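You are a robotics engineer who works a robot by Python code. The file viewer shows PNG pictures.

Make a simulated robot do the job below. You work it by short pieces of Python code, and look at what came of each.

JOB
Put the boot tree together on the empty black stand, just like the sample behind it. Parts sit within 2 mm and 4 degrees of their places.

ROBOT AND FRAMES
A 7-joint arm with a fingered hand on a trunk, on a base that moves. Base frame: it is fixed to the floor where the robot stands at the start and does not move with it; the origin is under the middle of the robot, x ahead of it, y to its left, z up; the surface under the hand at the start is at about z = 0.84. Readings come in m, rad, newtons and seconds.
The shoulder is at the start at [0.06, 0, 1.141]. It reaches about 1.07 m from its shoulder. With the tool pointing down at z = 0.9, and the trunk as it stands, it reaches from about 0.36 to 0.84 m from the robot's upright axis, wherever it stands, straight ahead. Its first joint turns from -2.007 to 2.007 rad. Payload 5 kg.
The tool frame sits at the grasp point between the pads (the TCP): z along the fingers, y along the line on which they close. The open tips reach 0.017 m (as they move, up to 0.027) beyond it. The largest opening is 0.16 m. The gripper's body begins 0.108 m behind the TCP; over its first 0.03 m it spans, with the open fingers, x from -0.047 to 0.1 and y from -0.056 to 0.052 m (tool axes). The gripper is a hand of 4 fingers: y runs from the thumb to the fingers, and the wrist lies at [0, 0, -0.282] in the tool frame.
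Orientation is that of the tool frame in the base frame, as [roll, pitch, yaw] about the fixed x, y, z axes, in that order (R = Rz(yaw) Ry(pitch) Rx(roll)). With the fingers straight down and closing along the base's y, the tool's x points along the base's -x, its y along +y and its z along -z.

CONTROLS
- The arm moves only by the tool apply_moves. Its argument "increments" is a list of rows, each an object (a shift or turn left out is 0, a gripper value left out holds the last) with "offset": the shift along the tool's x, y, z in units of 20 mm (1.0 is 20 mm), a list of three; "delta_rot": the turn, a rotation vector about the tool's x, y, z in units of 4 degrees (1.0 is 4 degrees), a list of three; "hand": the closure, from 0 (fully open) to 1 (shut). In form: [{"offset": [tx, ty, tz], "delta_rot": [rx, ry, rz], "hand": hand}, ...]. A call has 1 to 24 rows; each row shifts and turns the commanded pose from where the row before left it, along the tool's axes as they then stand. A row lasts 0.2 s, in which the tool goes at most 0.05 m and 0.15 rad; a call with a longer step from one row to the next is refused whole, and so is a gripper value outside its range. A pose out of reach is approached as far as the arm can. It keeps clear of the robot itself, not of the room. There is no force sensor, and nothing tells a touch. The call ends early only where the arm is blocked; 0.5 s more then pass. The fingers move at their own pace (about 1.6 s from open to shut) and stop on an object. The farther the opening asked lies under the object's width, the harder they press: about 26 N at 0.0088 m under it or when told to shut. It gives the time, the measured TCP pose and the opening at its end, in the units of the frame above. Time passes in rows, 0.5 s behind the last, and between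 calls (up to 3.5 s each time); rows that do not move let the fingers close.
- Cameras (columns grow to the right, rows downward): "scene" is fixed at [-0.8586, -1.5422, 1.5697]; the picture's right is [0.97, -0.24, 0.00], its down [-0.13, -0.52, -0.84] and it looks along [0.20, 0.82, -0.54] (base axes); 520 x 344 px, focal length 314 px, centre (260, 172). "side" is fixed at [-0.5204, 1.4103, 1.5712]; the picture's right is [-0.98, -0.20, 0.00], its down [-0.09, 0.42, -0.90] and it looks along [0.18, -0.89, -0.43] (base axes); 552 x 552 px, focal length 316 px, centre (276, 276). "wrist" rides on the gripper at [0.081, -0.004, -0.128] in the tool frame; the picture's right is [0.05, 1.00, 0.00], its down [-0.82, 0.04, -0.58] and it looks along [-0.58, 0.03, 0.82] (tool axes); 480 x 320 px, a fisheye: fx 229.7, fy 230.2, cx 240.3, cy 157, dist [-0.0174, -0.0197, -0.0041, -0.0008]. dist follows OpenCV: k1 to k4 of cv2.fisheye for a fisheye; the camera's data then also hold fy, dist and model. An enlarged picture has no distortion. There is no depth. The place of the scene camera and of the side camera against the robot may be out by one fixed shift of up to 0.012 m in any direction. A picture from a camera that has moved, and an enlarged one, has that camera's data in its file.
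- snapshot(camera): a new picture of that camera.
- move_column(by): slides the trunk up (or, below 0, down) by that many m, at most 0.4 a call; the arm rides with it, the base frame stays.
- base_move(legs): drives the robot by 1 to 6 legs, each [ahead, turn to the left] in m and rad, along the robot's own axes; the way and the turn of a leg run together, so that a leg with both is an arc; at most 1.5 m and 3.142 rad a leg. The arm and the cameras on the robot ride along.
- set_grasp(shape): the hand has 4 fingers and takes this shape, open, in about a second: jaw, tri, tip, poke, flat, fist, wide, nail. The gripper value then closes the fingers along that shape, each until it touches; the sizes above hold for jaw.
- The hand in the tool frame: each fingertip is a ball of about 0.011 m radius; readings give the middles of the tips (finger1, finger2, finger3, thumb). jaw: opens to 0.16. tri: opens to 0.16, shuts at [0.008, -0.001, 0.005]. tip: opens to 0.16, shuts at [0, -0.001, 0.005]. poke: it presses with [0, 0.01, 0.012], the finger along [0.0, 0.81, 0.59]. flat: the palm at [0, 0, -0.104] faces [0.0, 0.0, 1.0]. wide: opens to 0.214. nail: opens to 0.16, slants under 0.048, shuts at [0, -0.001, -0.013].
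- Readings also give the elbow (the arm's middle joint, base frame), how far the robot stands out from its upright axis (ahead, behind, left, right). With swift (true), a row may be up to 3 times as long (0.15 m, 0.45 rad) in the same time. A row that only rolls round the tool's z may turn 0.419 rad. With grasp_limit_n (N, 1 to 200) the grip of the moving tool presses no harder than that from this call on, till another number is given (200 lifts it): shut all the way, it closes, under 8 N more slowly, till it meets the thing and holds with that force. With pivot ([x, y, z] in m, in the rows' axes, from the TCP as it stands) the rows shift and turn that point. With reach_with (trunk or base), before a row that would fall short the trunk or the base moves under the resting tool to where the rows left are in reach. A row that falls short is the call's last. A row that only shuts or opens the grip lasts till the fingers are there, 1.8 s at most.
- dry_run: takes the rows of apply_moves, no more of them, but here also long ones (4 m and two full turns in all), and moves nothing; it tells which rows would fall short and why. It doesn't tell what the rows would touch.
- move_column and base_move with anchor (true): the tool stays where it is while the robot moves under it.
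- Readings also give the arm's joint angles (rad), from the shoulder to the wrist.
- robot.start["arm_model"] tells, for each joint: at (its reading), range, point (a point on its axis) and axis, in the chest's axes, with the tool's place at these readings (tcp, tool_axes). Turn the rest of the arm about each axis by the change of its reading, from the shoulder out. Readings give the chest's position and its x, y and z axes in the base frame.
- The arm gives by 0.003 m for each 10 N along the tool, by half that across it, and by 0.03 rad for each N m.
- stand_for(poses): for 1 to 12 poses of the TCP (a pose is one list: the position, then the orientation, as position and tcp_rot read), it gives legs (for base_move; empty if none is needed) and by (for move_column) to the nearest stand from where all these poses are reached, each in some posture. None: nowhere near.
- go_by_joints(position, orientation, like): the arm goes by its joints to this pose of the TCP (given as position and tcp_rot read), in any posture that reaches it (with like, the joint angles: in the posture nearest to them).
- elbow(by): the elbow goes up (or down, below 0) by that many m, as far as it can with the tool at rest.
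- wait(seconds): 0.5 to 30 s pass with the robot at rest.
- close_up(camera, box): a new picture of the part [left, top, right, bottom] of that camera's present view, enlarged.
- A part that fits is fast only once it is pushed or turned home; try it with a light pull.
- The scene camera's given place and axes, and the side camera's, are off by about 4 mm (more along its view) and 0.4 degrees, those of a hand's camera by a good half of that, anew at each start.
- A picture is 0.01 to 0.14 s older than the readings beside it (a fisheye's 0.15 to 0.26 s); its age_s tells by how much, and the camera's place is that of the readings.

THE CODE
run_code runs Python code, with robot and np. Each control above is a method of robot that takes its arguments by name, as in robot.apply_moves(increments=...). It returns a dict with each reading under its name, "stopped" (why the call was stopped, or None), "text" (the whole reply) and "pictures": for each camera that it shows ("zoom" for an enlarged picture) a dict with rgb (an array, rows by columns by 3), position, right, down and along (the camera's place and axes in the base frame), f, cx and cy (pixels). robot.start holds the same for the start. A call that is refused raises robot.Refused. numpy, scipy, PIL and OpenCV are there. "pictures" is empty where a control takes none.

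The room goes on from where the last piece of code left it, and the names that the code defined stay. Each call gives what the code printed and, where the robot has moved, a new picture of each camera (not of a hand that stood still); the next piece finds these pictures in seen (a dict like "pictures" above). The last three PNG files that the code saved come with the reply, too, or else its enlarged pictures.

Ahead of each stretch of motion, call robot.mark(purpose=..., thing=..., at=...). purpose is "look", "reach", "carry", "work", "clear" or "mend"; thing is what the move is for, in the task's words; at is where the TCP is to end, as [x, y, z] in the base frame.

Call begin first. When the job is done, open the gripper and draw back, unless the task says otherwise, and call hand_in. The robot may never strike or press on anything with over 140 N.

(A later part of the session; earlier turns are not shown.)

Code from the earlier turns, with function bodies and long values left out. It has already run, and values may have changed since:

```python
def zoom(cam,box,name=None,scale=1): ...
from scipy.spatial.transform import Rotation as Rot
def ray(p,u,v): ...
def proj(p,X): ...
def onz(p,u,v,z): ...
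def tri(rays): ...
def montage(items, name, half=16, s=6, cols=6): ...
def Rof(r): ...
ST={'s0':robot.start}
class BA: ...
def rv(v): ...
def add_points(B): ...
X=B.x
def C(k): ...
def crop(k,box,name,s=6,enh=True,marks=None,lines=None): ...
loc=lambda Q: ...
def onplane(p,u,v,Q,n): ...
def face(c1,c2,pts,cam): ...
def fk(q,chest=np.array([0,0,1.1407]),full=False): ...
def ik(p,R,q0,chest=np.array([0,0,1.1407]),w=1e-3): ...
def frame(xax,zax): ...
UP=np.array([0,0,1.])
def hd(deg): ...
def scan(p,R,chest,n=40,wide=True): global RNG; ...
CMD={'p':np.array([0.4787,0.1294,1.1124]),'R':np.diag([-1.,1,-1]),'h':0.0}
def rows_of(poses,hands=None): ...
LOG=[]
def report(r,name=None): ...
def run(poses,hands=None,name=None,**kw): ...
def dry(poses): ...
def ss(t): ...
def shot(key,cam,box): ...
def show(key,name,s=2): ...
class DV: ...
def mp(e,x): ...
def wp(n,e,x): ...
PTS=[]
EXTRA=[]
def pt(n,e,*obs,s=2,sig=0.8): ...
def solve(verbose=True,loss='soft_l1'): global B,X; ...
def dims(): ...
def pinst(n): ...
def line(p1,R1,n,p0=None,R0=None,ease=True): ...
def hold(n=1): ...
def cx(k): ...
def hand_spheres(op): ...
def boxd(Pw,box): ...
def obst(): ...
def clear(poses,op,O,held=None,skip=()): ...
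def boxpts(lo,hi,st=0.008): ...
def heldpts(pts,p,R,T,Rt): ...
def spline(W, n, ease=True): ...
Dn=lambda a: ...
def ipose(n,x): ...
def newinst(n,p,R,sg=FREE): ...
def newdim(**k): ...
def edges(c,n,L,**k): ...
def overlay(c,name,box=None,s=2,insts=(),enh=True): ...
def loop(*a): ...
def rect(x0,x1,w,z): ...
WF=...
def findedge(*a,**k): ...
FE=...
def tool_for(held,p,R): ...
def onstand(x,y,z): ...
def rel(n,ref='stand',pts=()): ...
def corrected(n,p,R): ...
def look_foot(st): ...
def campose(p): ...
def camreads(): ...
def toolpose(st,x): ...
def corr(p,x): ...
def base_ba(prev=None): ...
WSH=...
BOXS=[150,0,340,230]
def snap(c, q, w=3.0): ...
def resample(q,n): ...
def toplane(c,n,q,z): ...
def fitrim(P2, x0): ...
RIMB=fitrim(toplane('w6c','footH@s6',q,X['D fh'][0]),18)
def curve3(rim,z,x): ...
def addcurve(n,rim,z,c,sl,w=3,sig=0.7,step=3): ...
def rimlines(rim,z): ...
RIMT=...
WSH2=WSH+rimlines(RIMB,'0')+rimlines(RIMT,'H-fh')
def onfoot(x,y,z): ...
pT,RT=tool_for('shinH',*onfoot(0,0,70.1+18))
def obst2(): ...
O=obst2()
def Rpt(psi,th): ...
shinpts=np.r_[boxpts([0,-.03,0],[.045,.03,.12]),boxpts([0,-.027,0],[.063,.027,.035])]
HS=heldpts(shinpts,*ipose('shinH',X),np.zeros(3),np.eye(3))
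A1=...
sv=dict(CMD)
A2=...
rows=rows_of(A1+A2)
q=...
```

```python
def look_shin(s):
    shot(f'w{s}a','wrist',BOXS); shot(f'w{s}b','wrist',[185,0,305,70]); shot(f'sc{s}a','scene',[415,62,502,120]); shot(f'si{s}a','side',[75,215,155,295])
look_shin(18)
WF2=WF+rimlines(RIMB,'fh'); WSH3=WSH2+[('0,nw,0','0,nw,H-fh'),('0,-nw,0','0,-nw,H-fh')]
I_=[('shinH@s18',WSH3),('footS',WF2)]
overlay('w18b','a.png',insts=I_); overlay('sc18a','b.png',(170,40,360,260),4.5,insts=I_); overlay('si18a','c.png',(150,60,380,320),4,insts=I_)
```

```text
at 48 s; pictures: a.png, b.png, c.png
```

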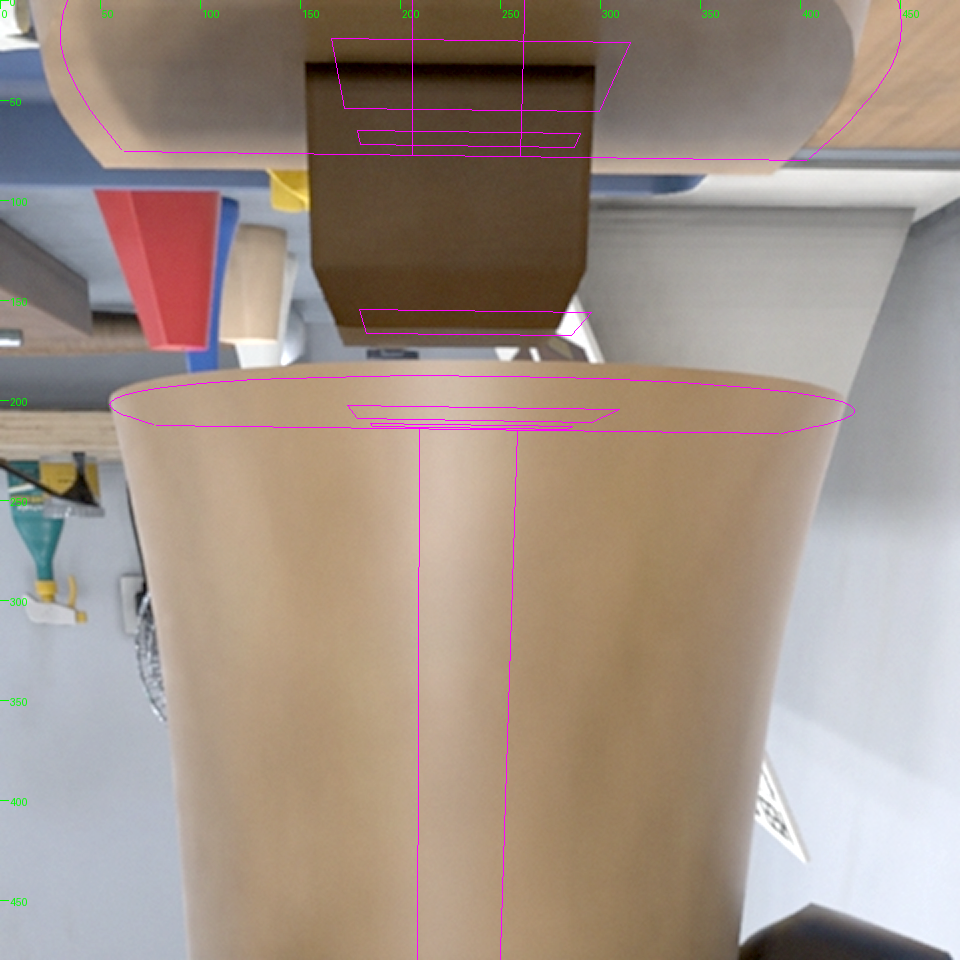

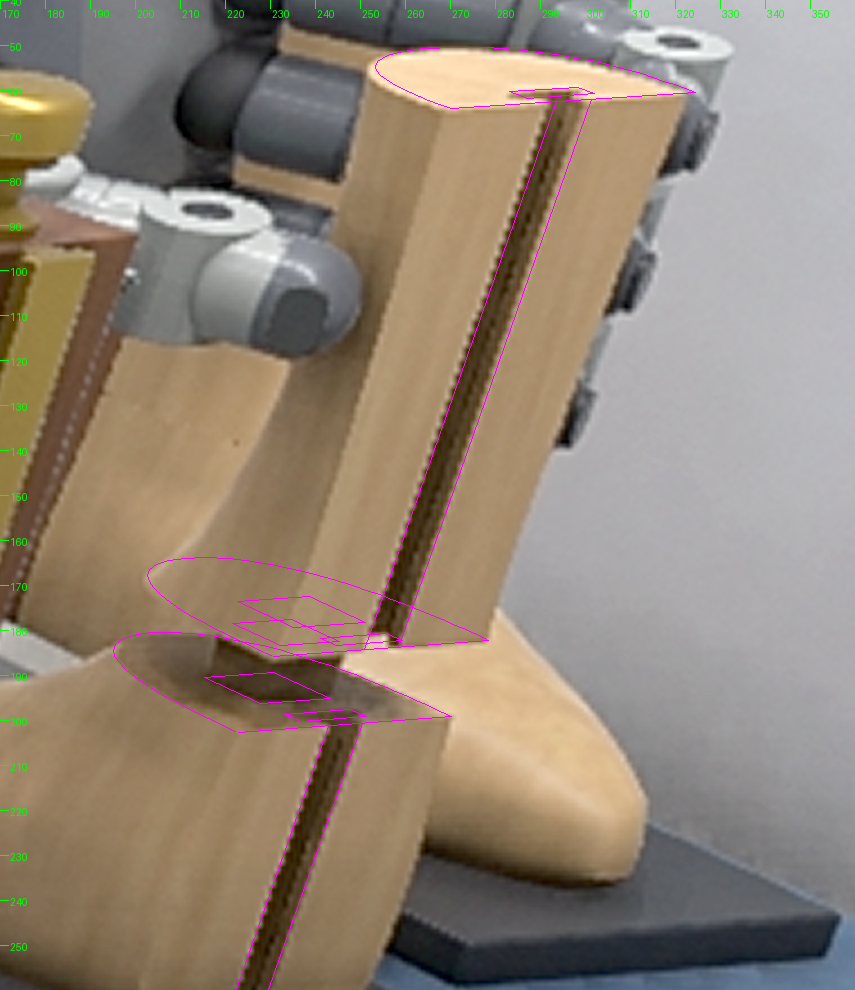

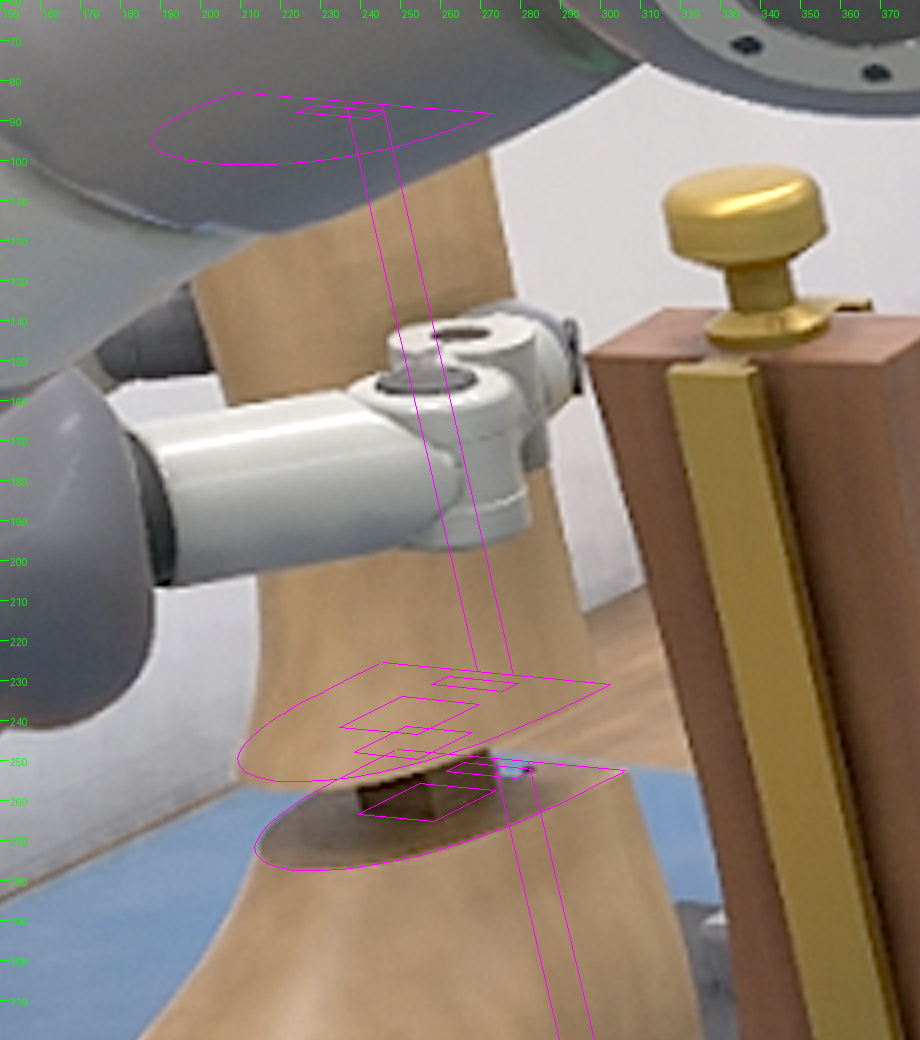

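```python
newinst('shinH2',*ipose('shinH',X),[.02]*3+[.002]*3)
for e,u,v in [('tx1,tw,fh',306,63),('tx1,-tw,fh',595,66),('tx1,tw,fh+th-cz',313,266),('tx1,-tw,fh+th-cz',586,269),('0,fw,fh',104,167),('0,-fw,fh',778,174),('tx0+c,tw-c,fh+th',343,346)]: pt('footS',e,('w18b',u,v),sig=1.2)
pt('shinH2@s18','63,0,0',('w18b',470,361),sig=6)
SE=[('0,nw,0','0,nw,H-fh'),('0,-nw,0','0,-nw,H-fh'),('0,sw,H-fh','0,nw,H-fh'),('0,-sw,H-fh','0,-nw,H-fh'),('0,fw,0','0,nw,0'),('0,-fw,0','0,-nw,0')]
for it in range(2):
    edges('sc18a','shinH2@s18',SE[:5],w=2,sig=0.4); edges('sc18a','footS',FE[2:],w=2,sig=0.4)
    addcurve('shinH2@s18',RIMB,'0','w18b',slice(15,66),w=9 if it==0 else 3,sig=1.2); addcurve('shinH2@s18',RIMT,'H-fh','w18a',slice(14,67),w=3,sig=1)
    addcurve('shinH2@s18',RIMB,'0','si18a',slice(42,64),w=2.5,sig=0.6); addcurve('footS',RIMB,'fh','si18a',slice(36,66),w=2,sig=0.6)
    PTS[:]=[a for a in PTS if a[1]!='63,0,0']
    solve(it==1)
rel('shinH2@s18','footS',['25,0,0']); rel('footS'); print(X['pose s18']*1000,X['wrist']*1000)
I_=[('shinH2@s18',WSH3),('footS',WF2)]
overlay('w18b','a.png',insts=I_); overlay('sc18a','b.png',(170,40,360,260),4.5,insts=I_); overlay('si18a','c.png',(190,200,330,300),7,insts=I_)
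```

```text
sc18a shinH2@s18 [(-0.6, -1.0, 0.11), (-0.8, -0.9, 0.06), (0.5, 0.4, 0.09), (-0.4, 0.0, 0.1), (1.0, 0.8, 0.18)]
sc18a footS [(-0.2, 0.0, 0.08), (0.1, -0.1, 0.06), (0.3, -0.2, 0.09), (0.2, -0.3, 0.06)]
curve shinH2@s18 0 w18b 15 17 [-2.7  3.4  1.4  1.9 -1.7 -4.9 -6.4 -7.3 -8.  -8.2 -7.1 -6.  -4.6 -3.6 -2.1  0.  -0.5]
curve shinH2@s18 H-fh w18a 14 18 [ 0.5  0.2 -0.  -0.2 -0.4 -0.6 -0.5 -0.6 -0.6 -1.  -0.8 -1.  -0.9 -0.9 -1.1 -1.  -0.8 -0.6]
curve shinH2@s18 0 si18a 42 7 [-2.2 -2.4 -2.3 -2.2 -2.  -1.7 -1.7]
curve footS fh si18a 36 10 [1.1 0.5 0.6 0.2 0.3 0.4 0.3 0.2 0.1 0.2]
sc18a shinH2@s18 [(-0.2, -0.1, 0.1), (-0.4, -0.0, 0.07), (0.1, 0.3, 0.09), (-0.1, 0.2, 0.12), (0.5, 0.6, 0.12)]
sc18a footS [(-0.2, 0.0, 0.08), (0.2, -0.1, 0.06), (0.3, -0.1, 0.1), (0.2, -0.2, 0.06)]
curve shinH2@s18 0 w18b 15 17 [-1.5 -0.1  1.5  0.4  0.3 -0.1 -0.3 -0.4 -0.5 -0.1  0.5  0.3  0.5  0.7  0.9  0.3 -1.7]
curve shinH2@s18 H-fh w18a 14 18 [ 0.4  0.3  0.1  0.1 -0.  -0.1  0.1 -0.   0.  -0.3 -0.2 -0.4 -0.4 -0.4 -0.8 -0.7 -0.6 -0.5]
curve shinH2@s18 0 si18a 42 8 [-0.3 -0.5 -0.9 -0.7 -0.7 -0.7 -0.6 -0.6]
curve footS fh si18a 36 10 [0.  0.1 0.5 0.3 0.3 0.5 0.4 0.5 0.4 0.5]
cost 159.1836798388901 n 922 vars 245
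  big prior pose s2 [-0.5  0.3 -1.1 -0.4 -0.5  3. ]
  big stand sL,sW,0 sc1 [ 0.9 -2.9]
  big sastand -sL,-sW,0 sc1 [ 1.1 -2.8]
  big stand px0+cs,-pw+cs,ph sc1 [2.8 0.3]
shinH2@s18 in footS mm [-0.53 -2.12 87.18] deg [-0.13  0.42  0.12] [array([24.47, -2.07, 87.  ])]
footS in stand mm [-50.91  -0.15   0.16] deg [-0.01 -0.01  0.21] []
[-0.0587 -0.4259  1.5771  0.8947  1.3229 -0.6969] [-0.2251 -3.4317  0.5047 -0.2489  0.9285  1.2797]
at 48 s; pictures: a.png, b.png, c.png
```

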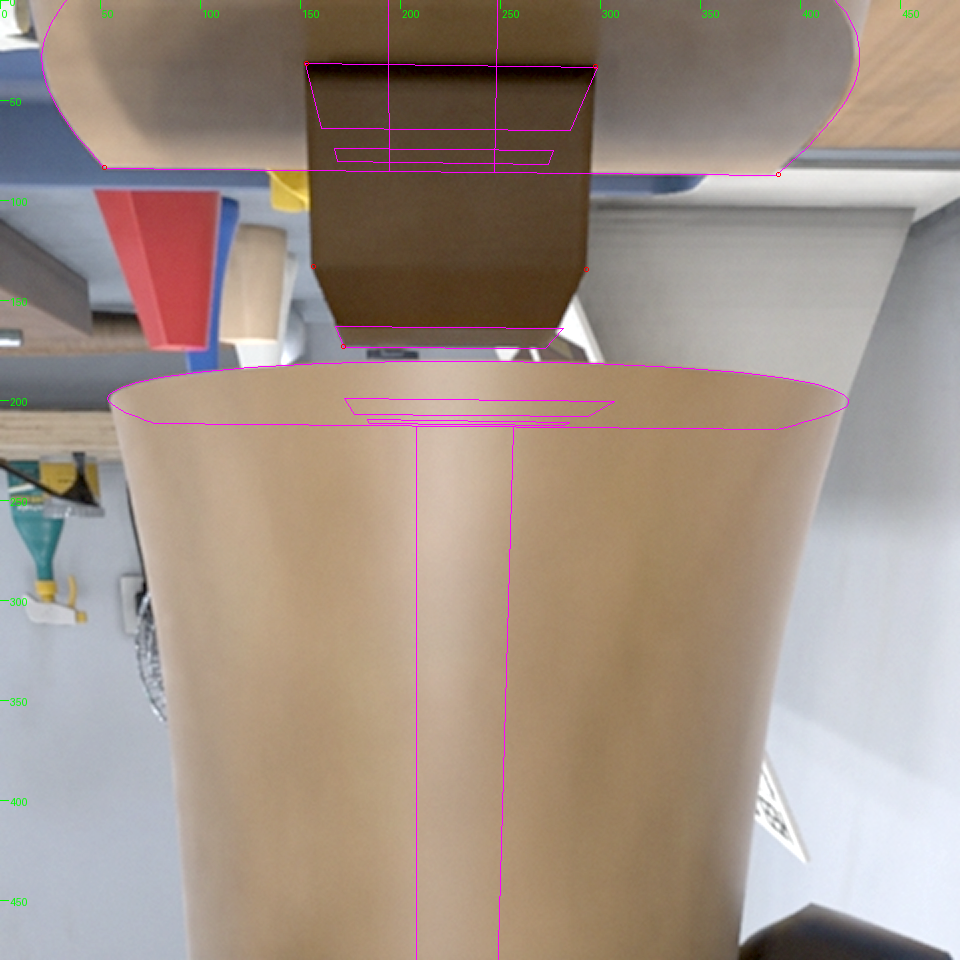

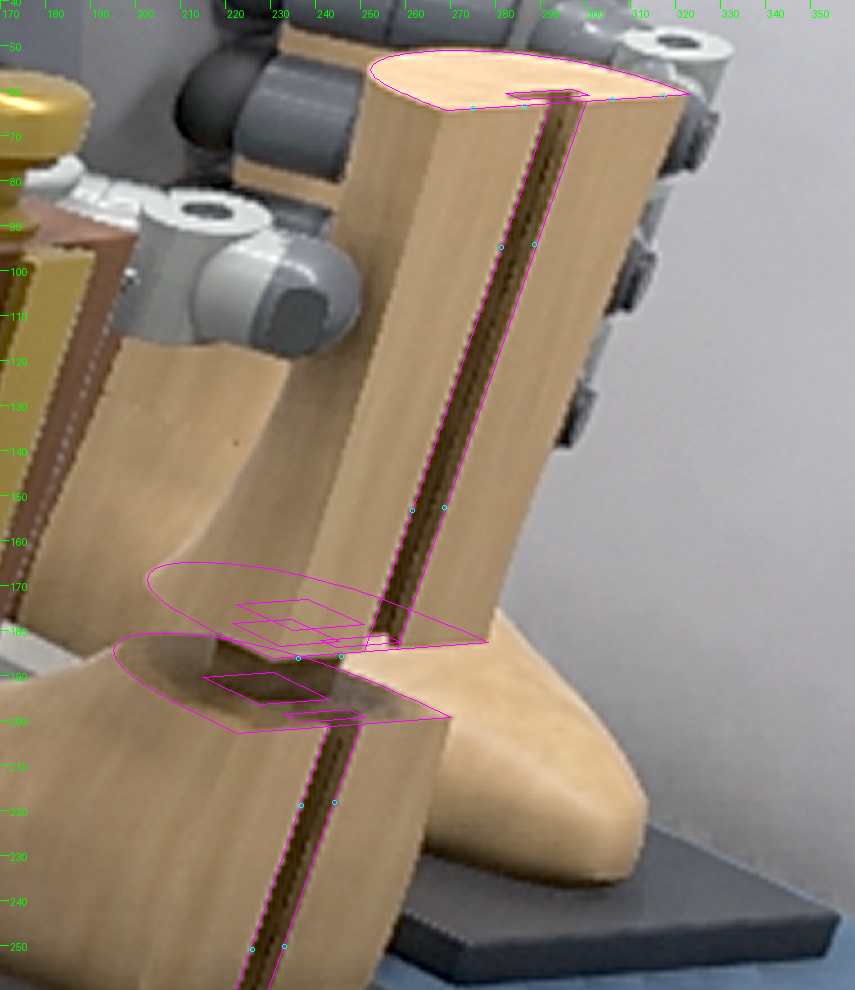

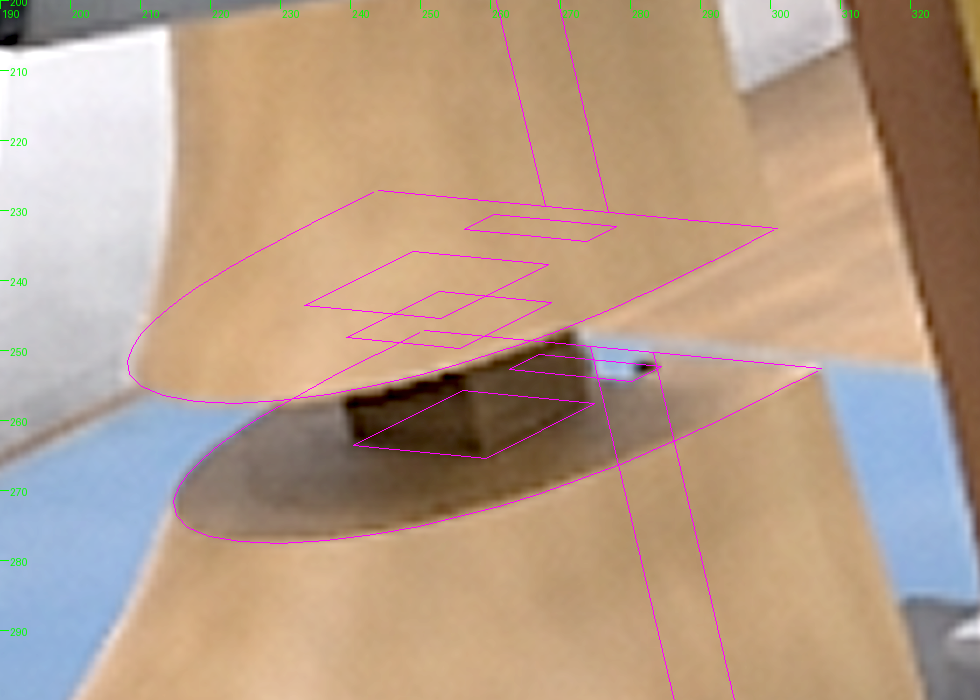

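```python
p1,R1=corrected('shinH2@s18',*onfoot(-0.15,0,85))
r=run(line(p1,R1,2,ease=False),None,'s19'); X['pose s19']=np.zeros(6)
```

```text
t 49.0 stopped None pos [0.6967, -0.0297, 1.0269] meas-cmd mm [-0.5 -0.5  1. ] mrad [4.1 0.9 0.1] open 0.0504
 q [-0.714, 1.236, -0.653, 1.147, -1.339, 1.871, 0.021] elbow [0.3602, 0.2269, 1.2395] chest [0.0003, 0.0012, 1.1419]
 tips [[0.0299, 0.034, 0.0068], [0.0005, 0.0361, 0.0057], [-0.0294, 0.04, 0.005], [-0.0003, -0.0362, 0.0037]]
 fk-cmd [0.3 1.1 0.9] [4.4 1.4 1.5]
at 49 s; pictures: scene, wrist, side
```

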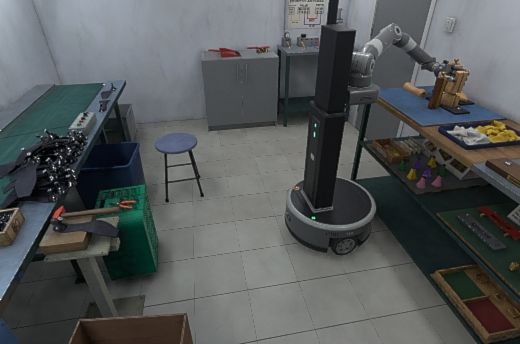

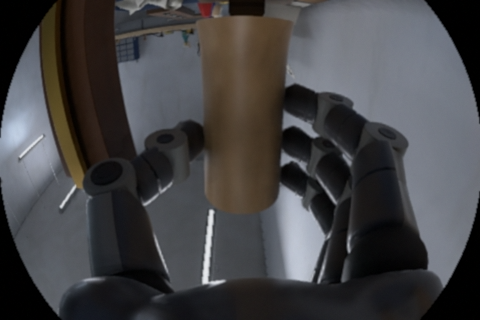

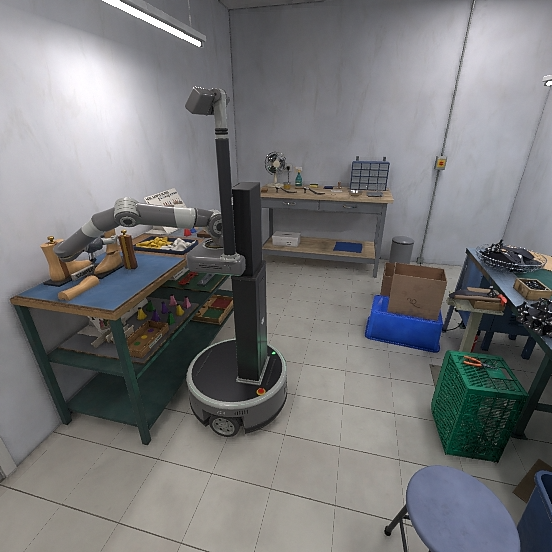

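```python
look_shin(19)
# start from the commanded change
a,A_=toolpose('s18',X); T,R=toolpose('s19',{}); pc18,Rc18=[l for l in LOG if l[0]=='s18'][0][1:3]
def guess(st,ref):
    a,A_=toolpose(ref,X); T,R=toolpose(st,{}); pc,Rc=[l for l in LOG if l[0]==ref][0][1:3]; pn,Rn=[l for l in LOG if l[0]==st][0][1:3]
    X['pose '+st]=np.r_[Rot.from_matrix(Rn@Rc.T@A_@R.T).as_rotvec(),a+pn-pc-T]
guess('s19','s18')
TEN=[('tx1,tw,fh','tx1,-tw,fh'),('tx1,tw,fh','tx1,tw,fh+th-cz',.2,.9),('tx1,-tw,fh','tx1,-tw,fh+th-cz',.2,.9),('0,fw,fh','0,15,fh'),('0,-fw,fh','0,-15,fh')]
for it in range(2):
    edges('w19b','footS',TEN,w=7 if it==0 else 3,sig=0.8)
    edges('sc19a','shinH2@s19',SE[:5],w=2,sig=0.4)
    addcurve('shinH2@s19',RIMB,'0','w19b',slice(15,66),w=3,sig=1.2)
    addcurve('shinH2@s19',RIMB,'0','si19a',slice(42,64),w=2.5,sig=0.6)
    solve(it==1)
rel('shinH2@s19','footS',['25,0,0'])
I_=[('shinH2@s19',WSH3),('footS',WF2)]
overlay('w19b','a.png',insts=I_); overlay('sc19a','b.png',(170,40,360,260),4.5,insts=I_)
```

```text
w19b footS [(6.3, -0.2, 0.1), (-3.3, -0.4, 0.08), (-4.1, 0.3, 0.06), (4.3, -0.2, 0.09), (-3.9, -0.1, 0.06)]
sc19a shinH2@s19 [(-1.2, 0.3, 0.07), (-1.4, 0.3, 0.06), (-0.3, 0.4, 0.08), (0.2, 0.7, 0.04), (-0.3, -0.1, 0.04)]
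curve shinH2@s19 0 w19b 15 16 [-2.7  1.7  2.1  0.7  0.2 -0.  -0.2 -1.  -1.2  0.2 -0.1  0.3  0.6  1.   1.  -0.5]
curve shinH2@s19 0 si19a 42 8 [-0.2 -0.4 -0.5 -0.7 -0.4 -0.4 -0.4 -1. ]
w19b footS [(0.7, -0.5, 0.07), (0.9, -0.5, 0.08), (-0.7, 0.0, 0.05), (0.3, -0.4, 0.09), (0.8, -0.3, 0.07)]
sc19a shinH2@s19 [(-0.0, 0.2, 0.07), (-0.2, 0.2, 0.06), (-0.2, 0.4, 0.08), (0.2, 0.4, 0.04), (-0.1, -0.2, 0.06)]
curve shinH2@s19 0 w19b 15 16 [-0.   0.5  1.5  0.3  0.1  0.1  0.1 -0.6 -0.9  0.3 -0.   0.1  0.2  0.6  0.4 -1.2]
curve shinH2@s19 0 si19a 42 8 [ 0.5  0.3  0.1 -0.1  0.2  0.2  0.2 -0.4]
cost 174.211506385757 n 972 vars 251
  big prior pose s2 [-0.5  0.2 -1.1 -0.5 -0.4  3.2]
  big stand sL,sW,0 sc1 [ 0.9 -2.9]
  big sastand -sL,-sW,0 sc1 [ 1.1 -2.7]
  big stand px0+cs,-pw+cs,ph sc1 [2.8 0.3]
shinH2@s19 in footS mm [ 0.86  0.63 84.77] deg [ 0.14  0.03 -0.16] [array([25.86,  0.56, 84.76])]
at 49 s; pictures: a.png, b.png
```

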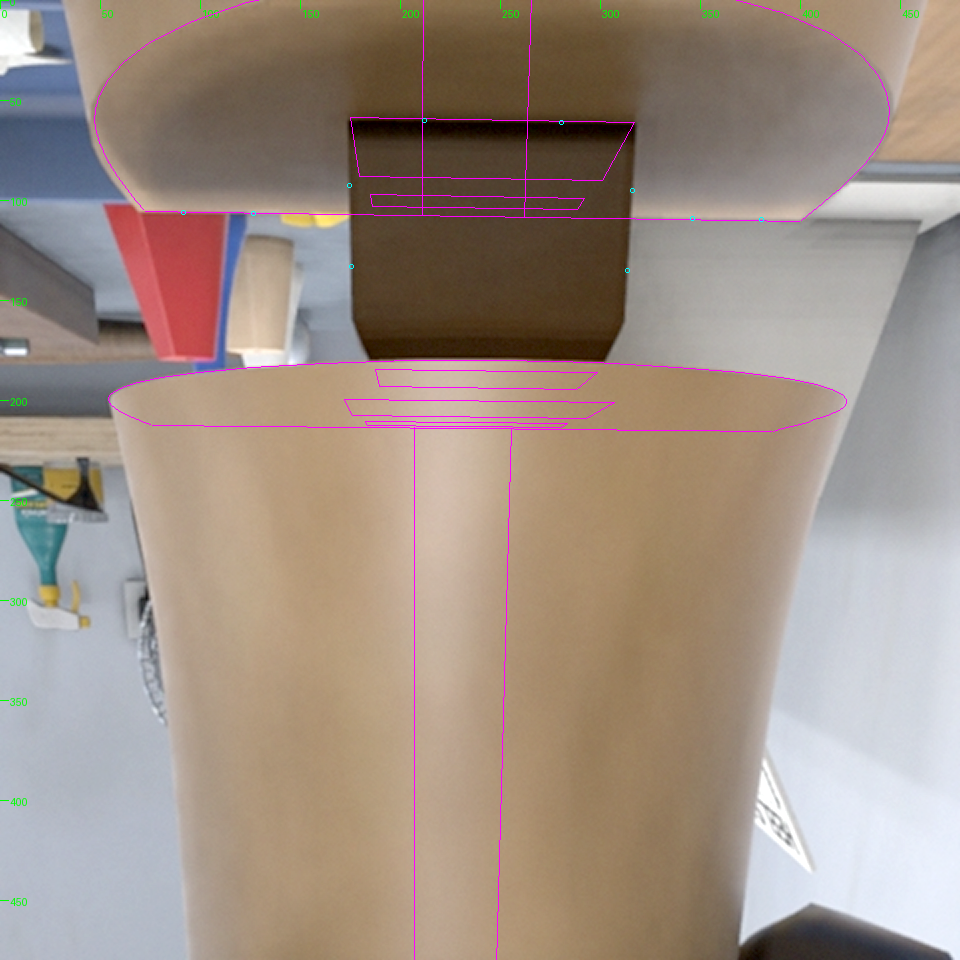

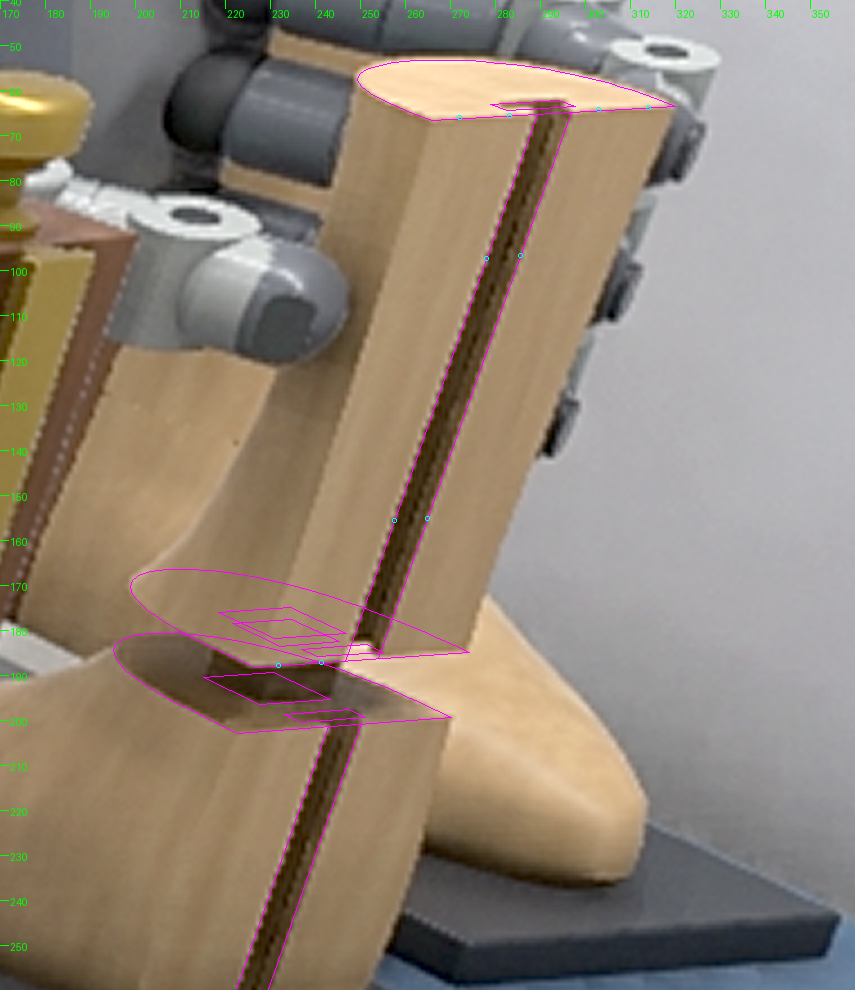

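```python
pf,Rf=ipose('footS',X); R1=CMD['R'].copy(); p1=CMD['p']+Rf@np.array([-0.0007,-0.0005,0])
poses=[(p1-UP*d*1e-3,R1) for d in(1,3,5,7.5,10,12.5,15,17)]
r=run(poses,None,'s20'); X['pose s20']=np.zeros(6); seatS=p1-UP*0.0148
```

```text
t 51.1 stopped None pos [0.6989, -0.0301, 1.0096] meas-cmd mm [ 1.2 -0.2  0.7] mrad [-0.7 -1.4 -2. ] open 0.0503
 q [-0.703, 1.269, -0.648, 1.126, -1.333, 1.873, 0.035] elbow [0.3647, 0.2269, 1.2272] chest [0.0, 0.0012, 1.1419]
 tips [[0.03, 0.0317, 0.0069], [0.0005, 0.0361, 0.0057], [-0.0294, 0.04, 0.005], [-0.0003, -0.0362, 0.0037]]
 fk-cmd [ 0.7 -0.5  2.2] [-1.  -0.6 -2. ]
at 51 s; pictures: scene, wrist, side
```

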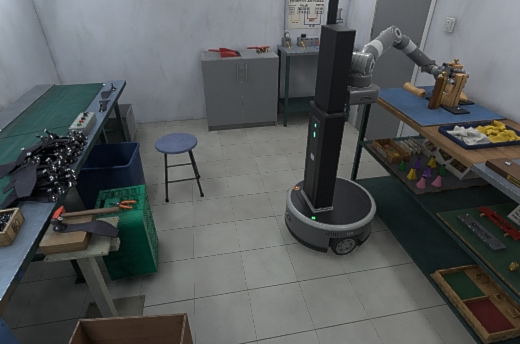

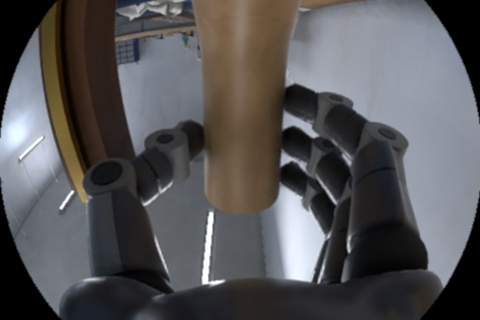

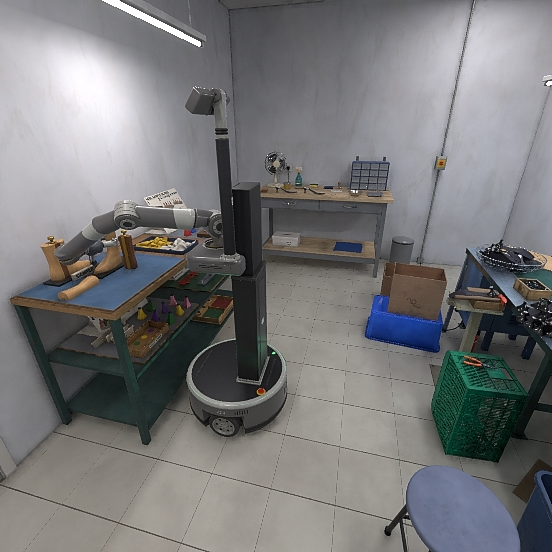

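```python
look_shin(20); newinst('shinS',*onfoot(0,0,70.0),[.02]*3+[.001]*3)
edges('sc20a','shinS',SE[:4],w=2.5,add=False); edges('sc20a','footS',FE[2:],w=2.5,add=False)
overlay('w20b','a.png'); overlay('sc20a','b.png',(170,40,360,300),4,insts=[('shinS',WSH[1:2])]); overlay('si20a','c.png',(100,150,380,420),3.5)
```

```text
sc20a shinS [(0.8, -0.1, 0.09), (0.6, -0.1, 0.06), (-0.3, -0.6, 0.22), (0.3, -0.1, 0.09)]
sc20a footS [(-0.2, -0.0, 0.05), (0.2, -0.1, 0.09), (0.3, -0.2, 0.11), (0.2, -0.3, 0.06)]
at 51 s; pictures: a.png, b.png, c.png
```

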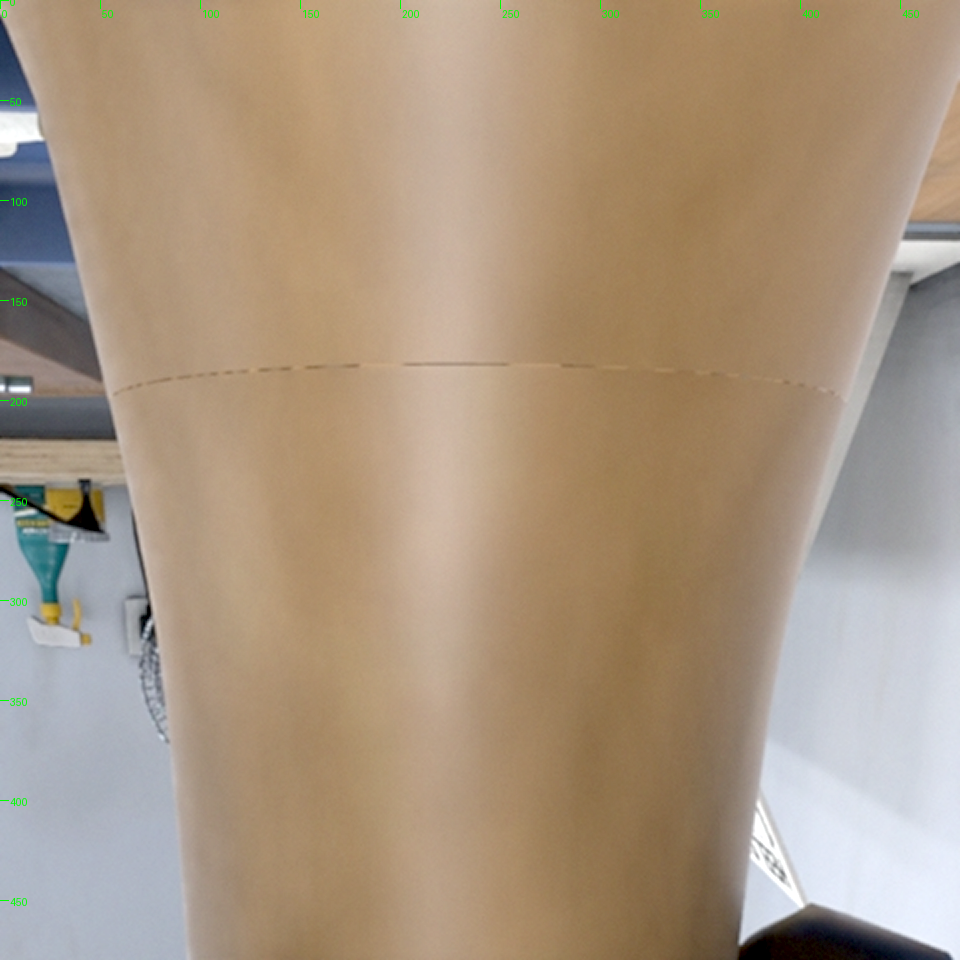

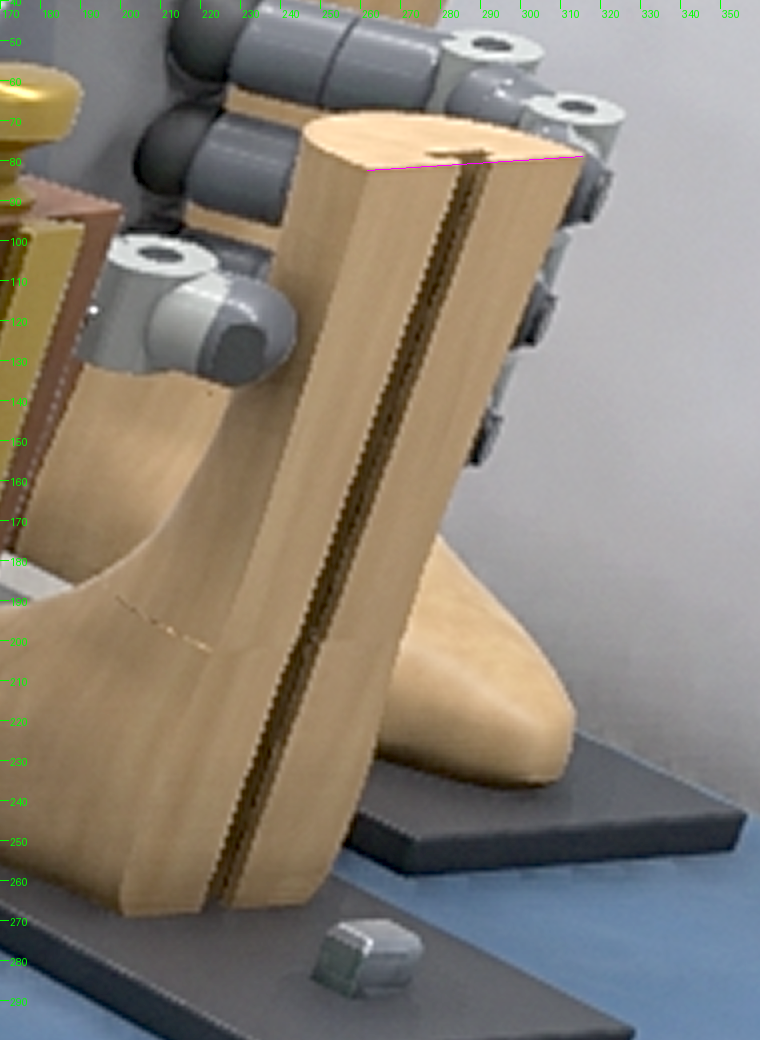

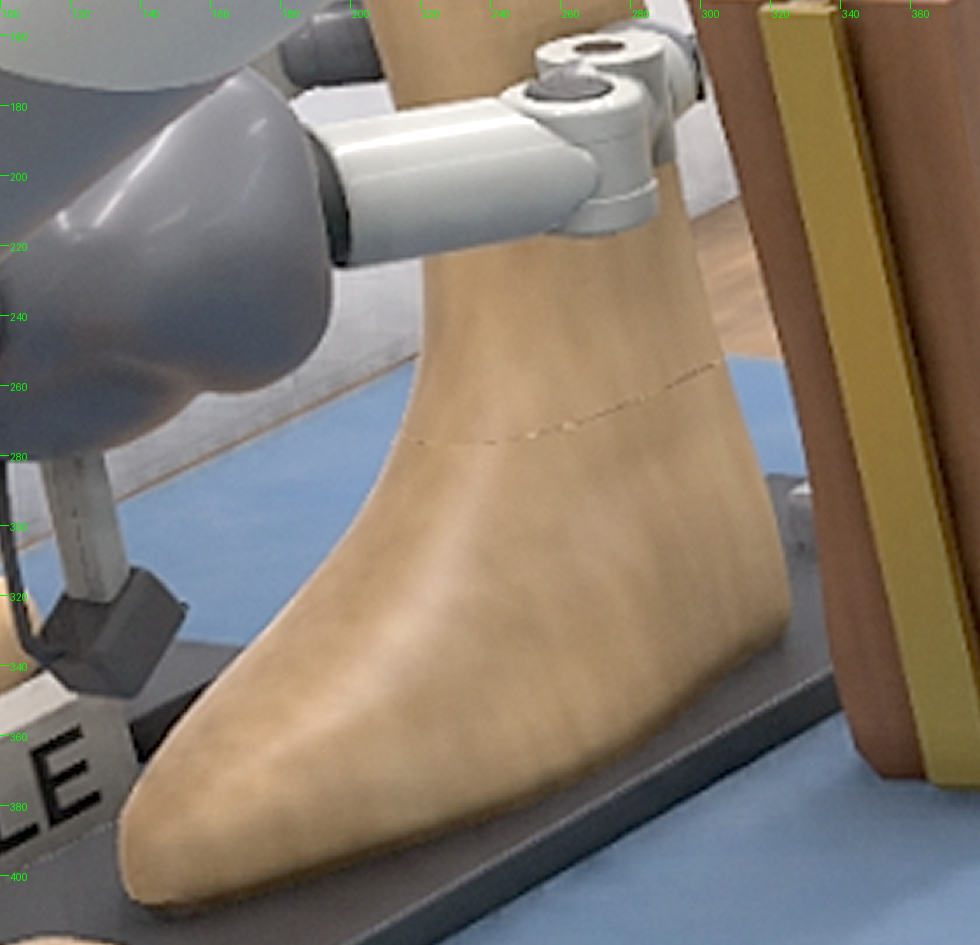

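```python
ph0,Rh0=ipose('heel0',X); pinst('heel0')
for uv in [(352,853),(450,818),(560,775),(605,745),(660,692),(720,647),(790,629)]:
    print('heel profile',(Rh0.T@(onplane(C('si2'),uv[0]/2,uv[1]/2,ph0,Rh0[:,1])-ph0)*1000).round(1))
for uv in [(333,957),(320,920),(320,880),(352,853),(400,868),(440,900),(465,945),(475,978)]:
    print('heel top',(Rh0.T@(onplane(C('si2'),uv[0]/2,uv[1]/2,ph0+Rh0[:,2]*0.19,Rh0[:,2])-ph0)*1000).round(1))
shot('scT','scene',[430,110,520,170]); show('scT','a.png')
def obst3():
    O=obst2(); O['shinS']=[(*ipose('shinS',X),[0,-.03,0],[.043,.03,.12]),(*ipose('shinS',X),[0,-.027,0],[.063,.027,.03])]; return O
O=obst3()
Rgh=frame(Rh0[:,2],-UP); pgh=ph0+Rh0[:,2]*0.125+UP*0.0205+Rgh[:,1]*0.001; phh=pgh+UP*0.085
sv=dict(CMD); CMD['p']=seatS
back=-CMD['R'][:,2]
A=spline([(0.2,seatS+back*0.045+UP*0.006,CMD['R']),(0.45,[0.697,0.09,1.04],Rpt(87,62)),(0.75,[0.683,0.22,1.02],Rpt(87,22)),(0.9,phh+[0.001,-0.012,0.017],Rpt(87,3)),(1,phh,Rgh)],19,ease=False)
clear(A[:4],0.07,O); clear(A+[(pgh,Rgh)],0.08,O,skip=['heel','key']); CMD.update(sv); dry(A+[(pgh,Rgh)])
```

```text
heel0 [0.668  0.1775 0.8517] x [-0.  0. -1.] z [0.0547 0.9985 0.    ] hdg x 97.25 z 86.86 sd [0.2 0.2 4.3 0.6 0.6 0.4]
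heel profile [-45.6   0.  194.2]
heel profile [-39.8   0.  157.5]
heel profile [-34.3   0.  113.7]
heel profile [-36.   -0.   93.7]
heel profile [-43.7  -0.   66.7]
heel profile [-48.   0.  38.]
heel profile [-41.1   0.    7.3]
heel top [ -0.5 -28.5 190. ]
heel top [-14.5 -28.7 190. ]
heel top [-30.4 -22.9 190. ]
heel top [-42.7  -5.4 190. ]
heel top [-39.5  12.7 190. ]
heel top [-29.3  25.1 190. ]
heel top [-13.   29.5 190. ]
heel top [ -0.5  29.2 190. ]
hand-key 5@0; hand-sample 46@3; hand-stand 49@0; hand-heel 26@3; hand-foot 15@0; hand-shinS 2@2
hand-sample 27@6; hand-stand 49@0; hand-table 4@19; hand-foot 15@0; hand-shinS 7@2
max step 0.08499999999999998 0.12247924575398812 20
every row is in reach
fingertips at the last pose, as now bent (base frame): [[0.712, 0.33, 0.865], [0.713, 0.3, 0.866], [0.715, 0.27, 0.867], [0.641, 0.304, 0.869]]
at 51 s; pictures: scene, wrist, side, a.png
```

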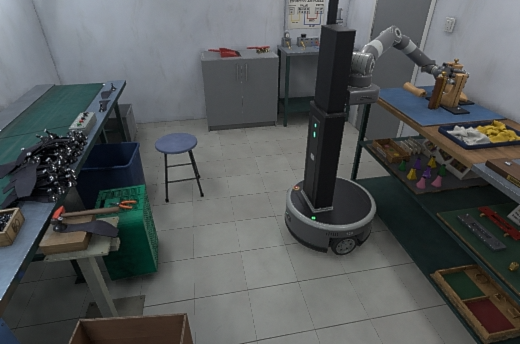

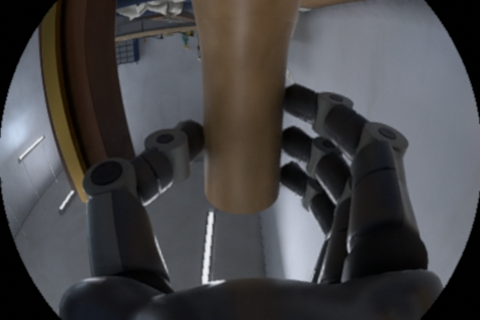

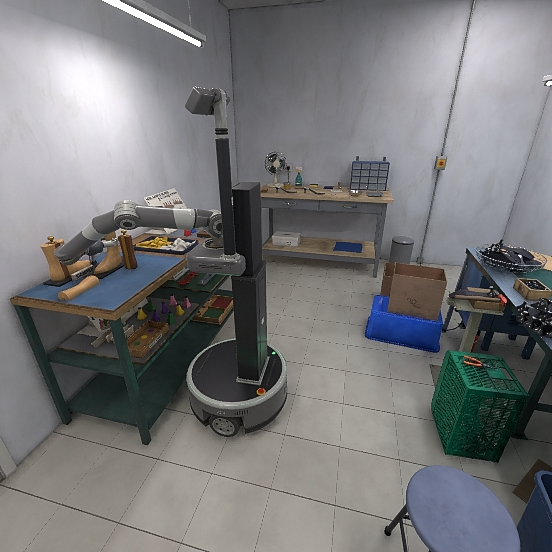

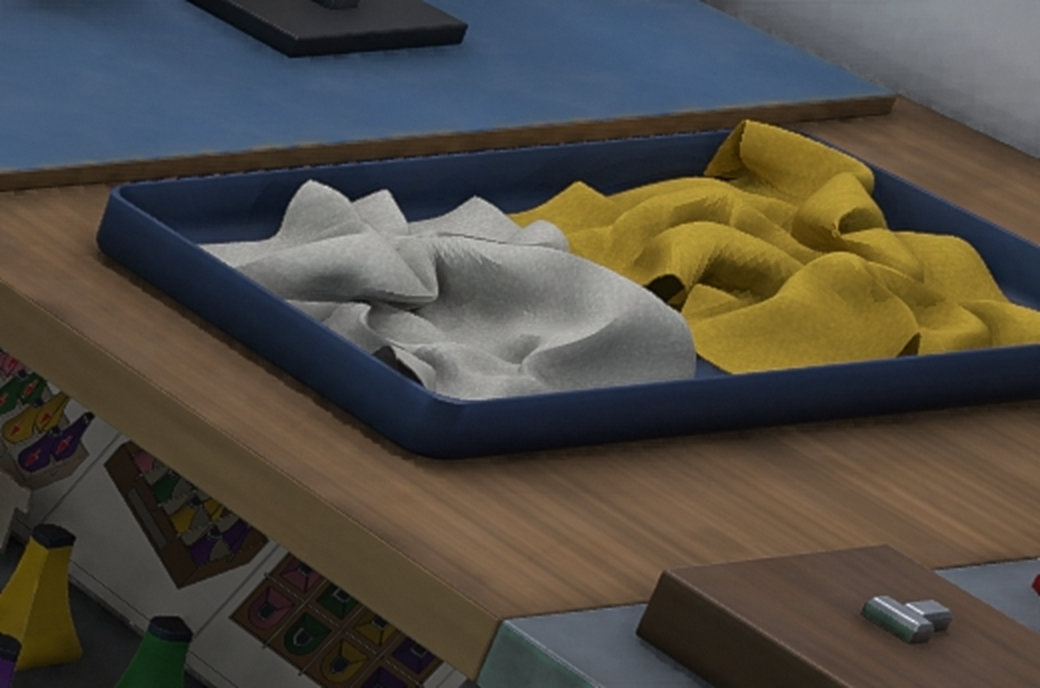

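```python
R1=CMD['R'].copy()
robot.mark(purpose='work',thing='shin of the boot tree',at=[float(a) for a in seatS])
r=run([(seatS-UP*0.004,R1),(seatS-UP*0.0045,R1),(seatS-UP*0.001,R1)],None,None)
sv=dict(CMD); CMD['p']=seatS; back=ipose('footS',X)[1][:,0]
A=spline([(0.22,seatS+back*0.05+UP*0.005,R1),(0.47,[0.698,0.095,1.04],Rpt(87,62)),(0.76,[0.683,0.22,1.02],Rpt(87,22)),(0.9,phh+[0.001,-0.012,0.017],Rpt(87,3)),(1,phh,Rgh)],19,ease=False); CMD.update(sv)
robot.mark(purpose='clear',thing='shin of the boot tree',at=[float(a) for a in A[3][0]])
r=run([(seatS,R1),(seatS,R1)]+A[:4],[0.575]*6,None)
robot.mark(purpose='reach',thing='back piece of the boot tree',at=[float(a) for a in pgh])
r=run(A[4:],[0.575,0.575]+[0.48]*13,'s21'); X['pose s21']=np.zeros(6)
```

```text
t 51.9 stopped None pos [0.6982, -0.0302, 1.0116] meas-cmd mm [ 0.5 -0.3  1.5] mrad [ 0.5 -3.4 -1.1] open 0.0499
 q [-0.707, 1.264, -0.648, 1.134, -1.333, 1.868, 0.042] elbow [0.3668, 0.2268, 1.2263] chest [0.0005, 0.0013, 1.1417]
 tips [[0.0299, 0.0343, 0.0077], [0.0005, 0.0361, 0.0057], [-0.0294, 0.04, 0.005], [0.0002, -0.0362, 0.0034]]
 fk-cmd [0.6 0.3 1.9] [-0.9 -3.4  1.4]
t 53.5 stopped None pos [0.7016, 0.0198, 1.0174] meas-cmd mm [1.7 2.2 1.7] mrad [ 1.  -0.6  1. ] open 0.068
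 q [-0.747, 1.311, -0.675, 1.012, -1.337, 1.997, -0.087] elbow [0.3556, 0.241, 1.2095] chest [0.0005, 0.0013, 1.1419]
 tips [[0.0304, 0.0444, 0.0072], [-0.0003, 0.0449, 0.0063], [-0.0301, 0.044, 0.0052], [-0.0004, -0.0461, 0.0036]]
 fk-cmd [0.5 2.3 1.8] [2.3 0.4 1.3]
t 57.0 stopped None pos [0.6764, 0.302, 0.9591] meas-cmd mm [ 0.6 -0.3  1.9] mrad [-4.4 -6.4 -1.1] open 0.083
 q [-0.501, 0.838, -0.077, 1.173, -0.319, 1.337, 0.105] elbow [0.3388, 0.148, 1.3719] chest [0.0004, 0.0014, 1.1419]
 tips [[0.0302, 0.052, 0.0068], [-0.0003, 0.0517, 0.0068], [-0.0303, 0.0522, 0.0054], [-0.0001, -0.054, 0.0038]]
 fk-cmd [0.8 0.9 1.7] [-4.9 -2.1 -1.3]
at 57 s; pictures: scene, wrist, side
```

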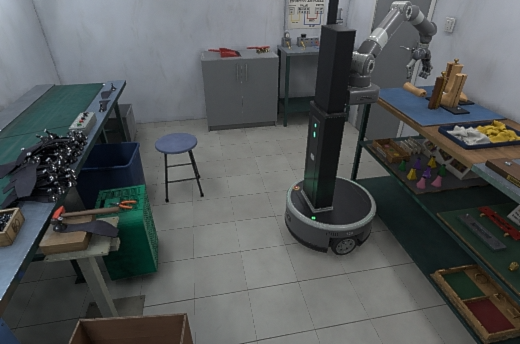

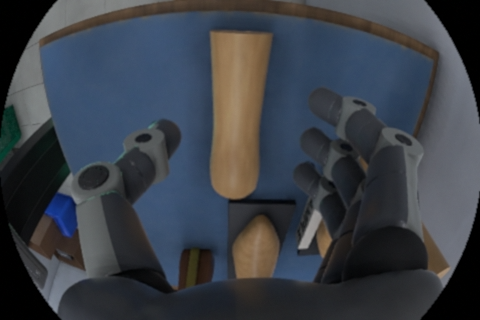

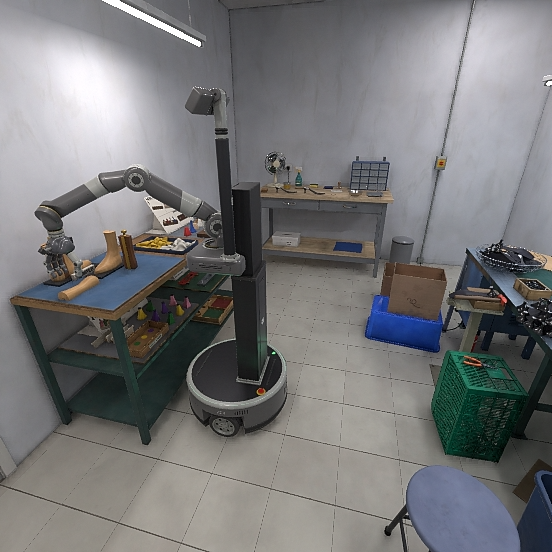

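```python
shot('w21a','wrist',[140,0,340,220]); shot('sc21a','scene',[415,62,502,120]); shot('si21a','side',[75,215,155,295]); shot('si21b','side',[35,230,115,310]); shot('sc21b','scene',[395,65,475,118]); shot('w21b','wrist',[190,180,290,280])
WH=[('0,bw,0','0,-bw,0'),('0,sw,H','0,-sw,H'),('0,nw,0','0,nw,H'),('0,-nw,0','0,-nw,H')]+rect('-ox0','-ox1','ow','0')+rect('-nd','-hd','hw','0')+rect('-nd','-hd','hw','H')
overlay('w21a','a.png',insts=[('heel0',WH)]); overlay('sc21a','b.png',insts=[('shinS',WSH[1:2])]); overlay('si21a','c.png',insts=[('shinS',rimlines(RIMT,'H-fh'))])
```

```text
at 57 s; pictures: a.png, b.png, c.png
```

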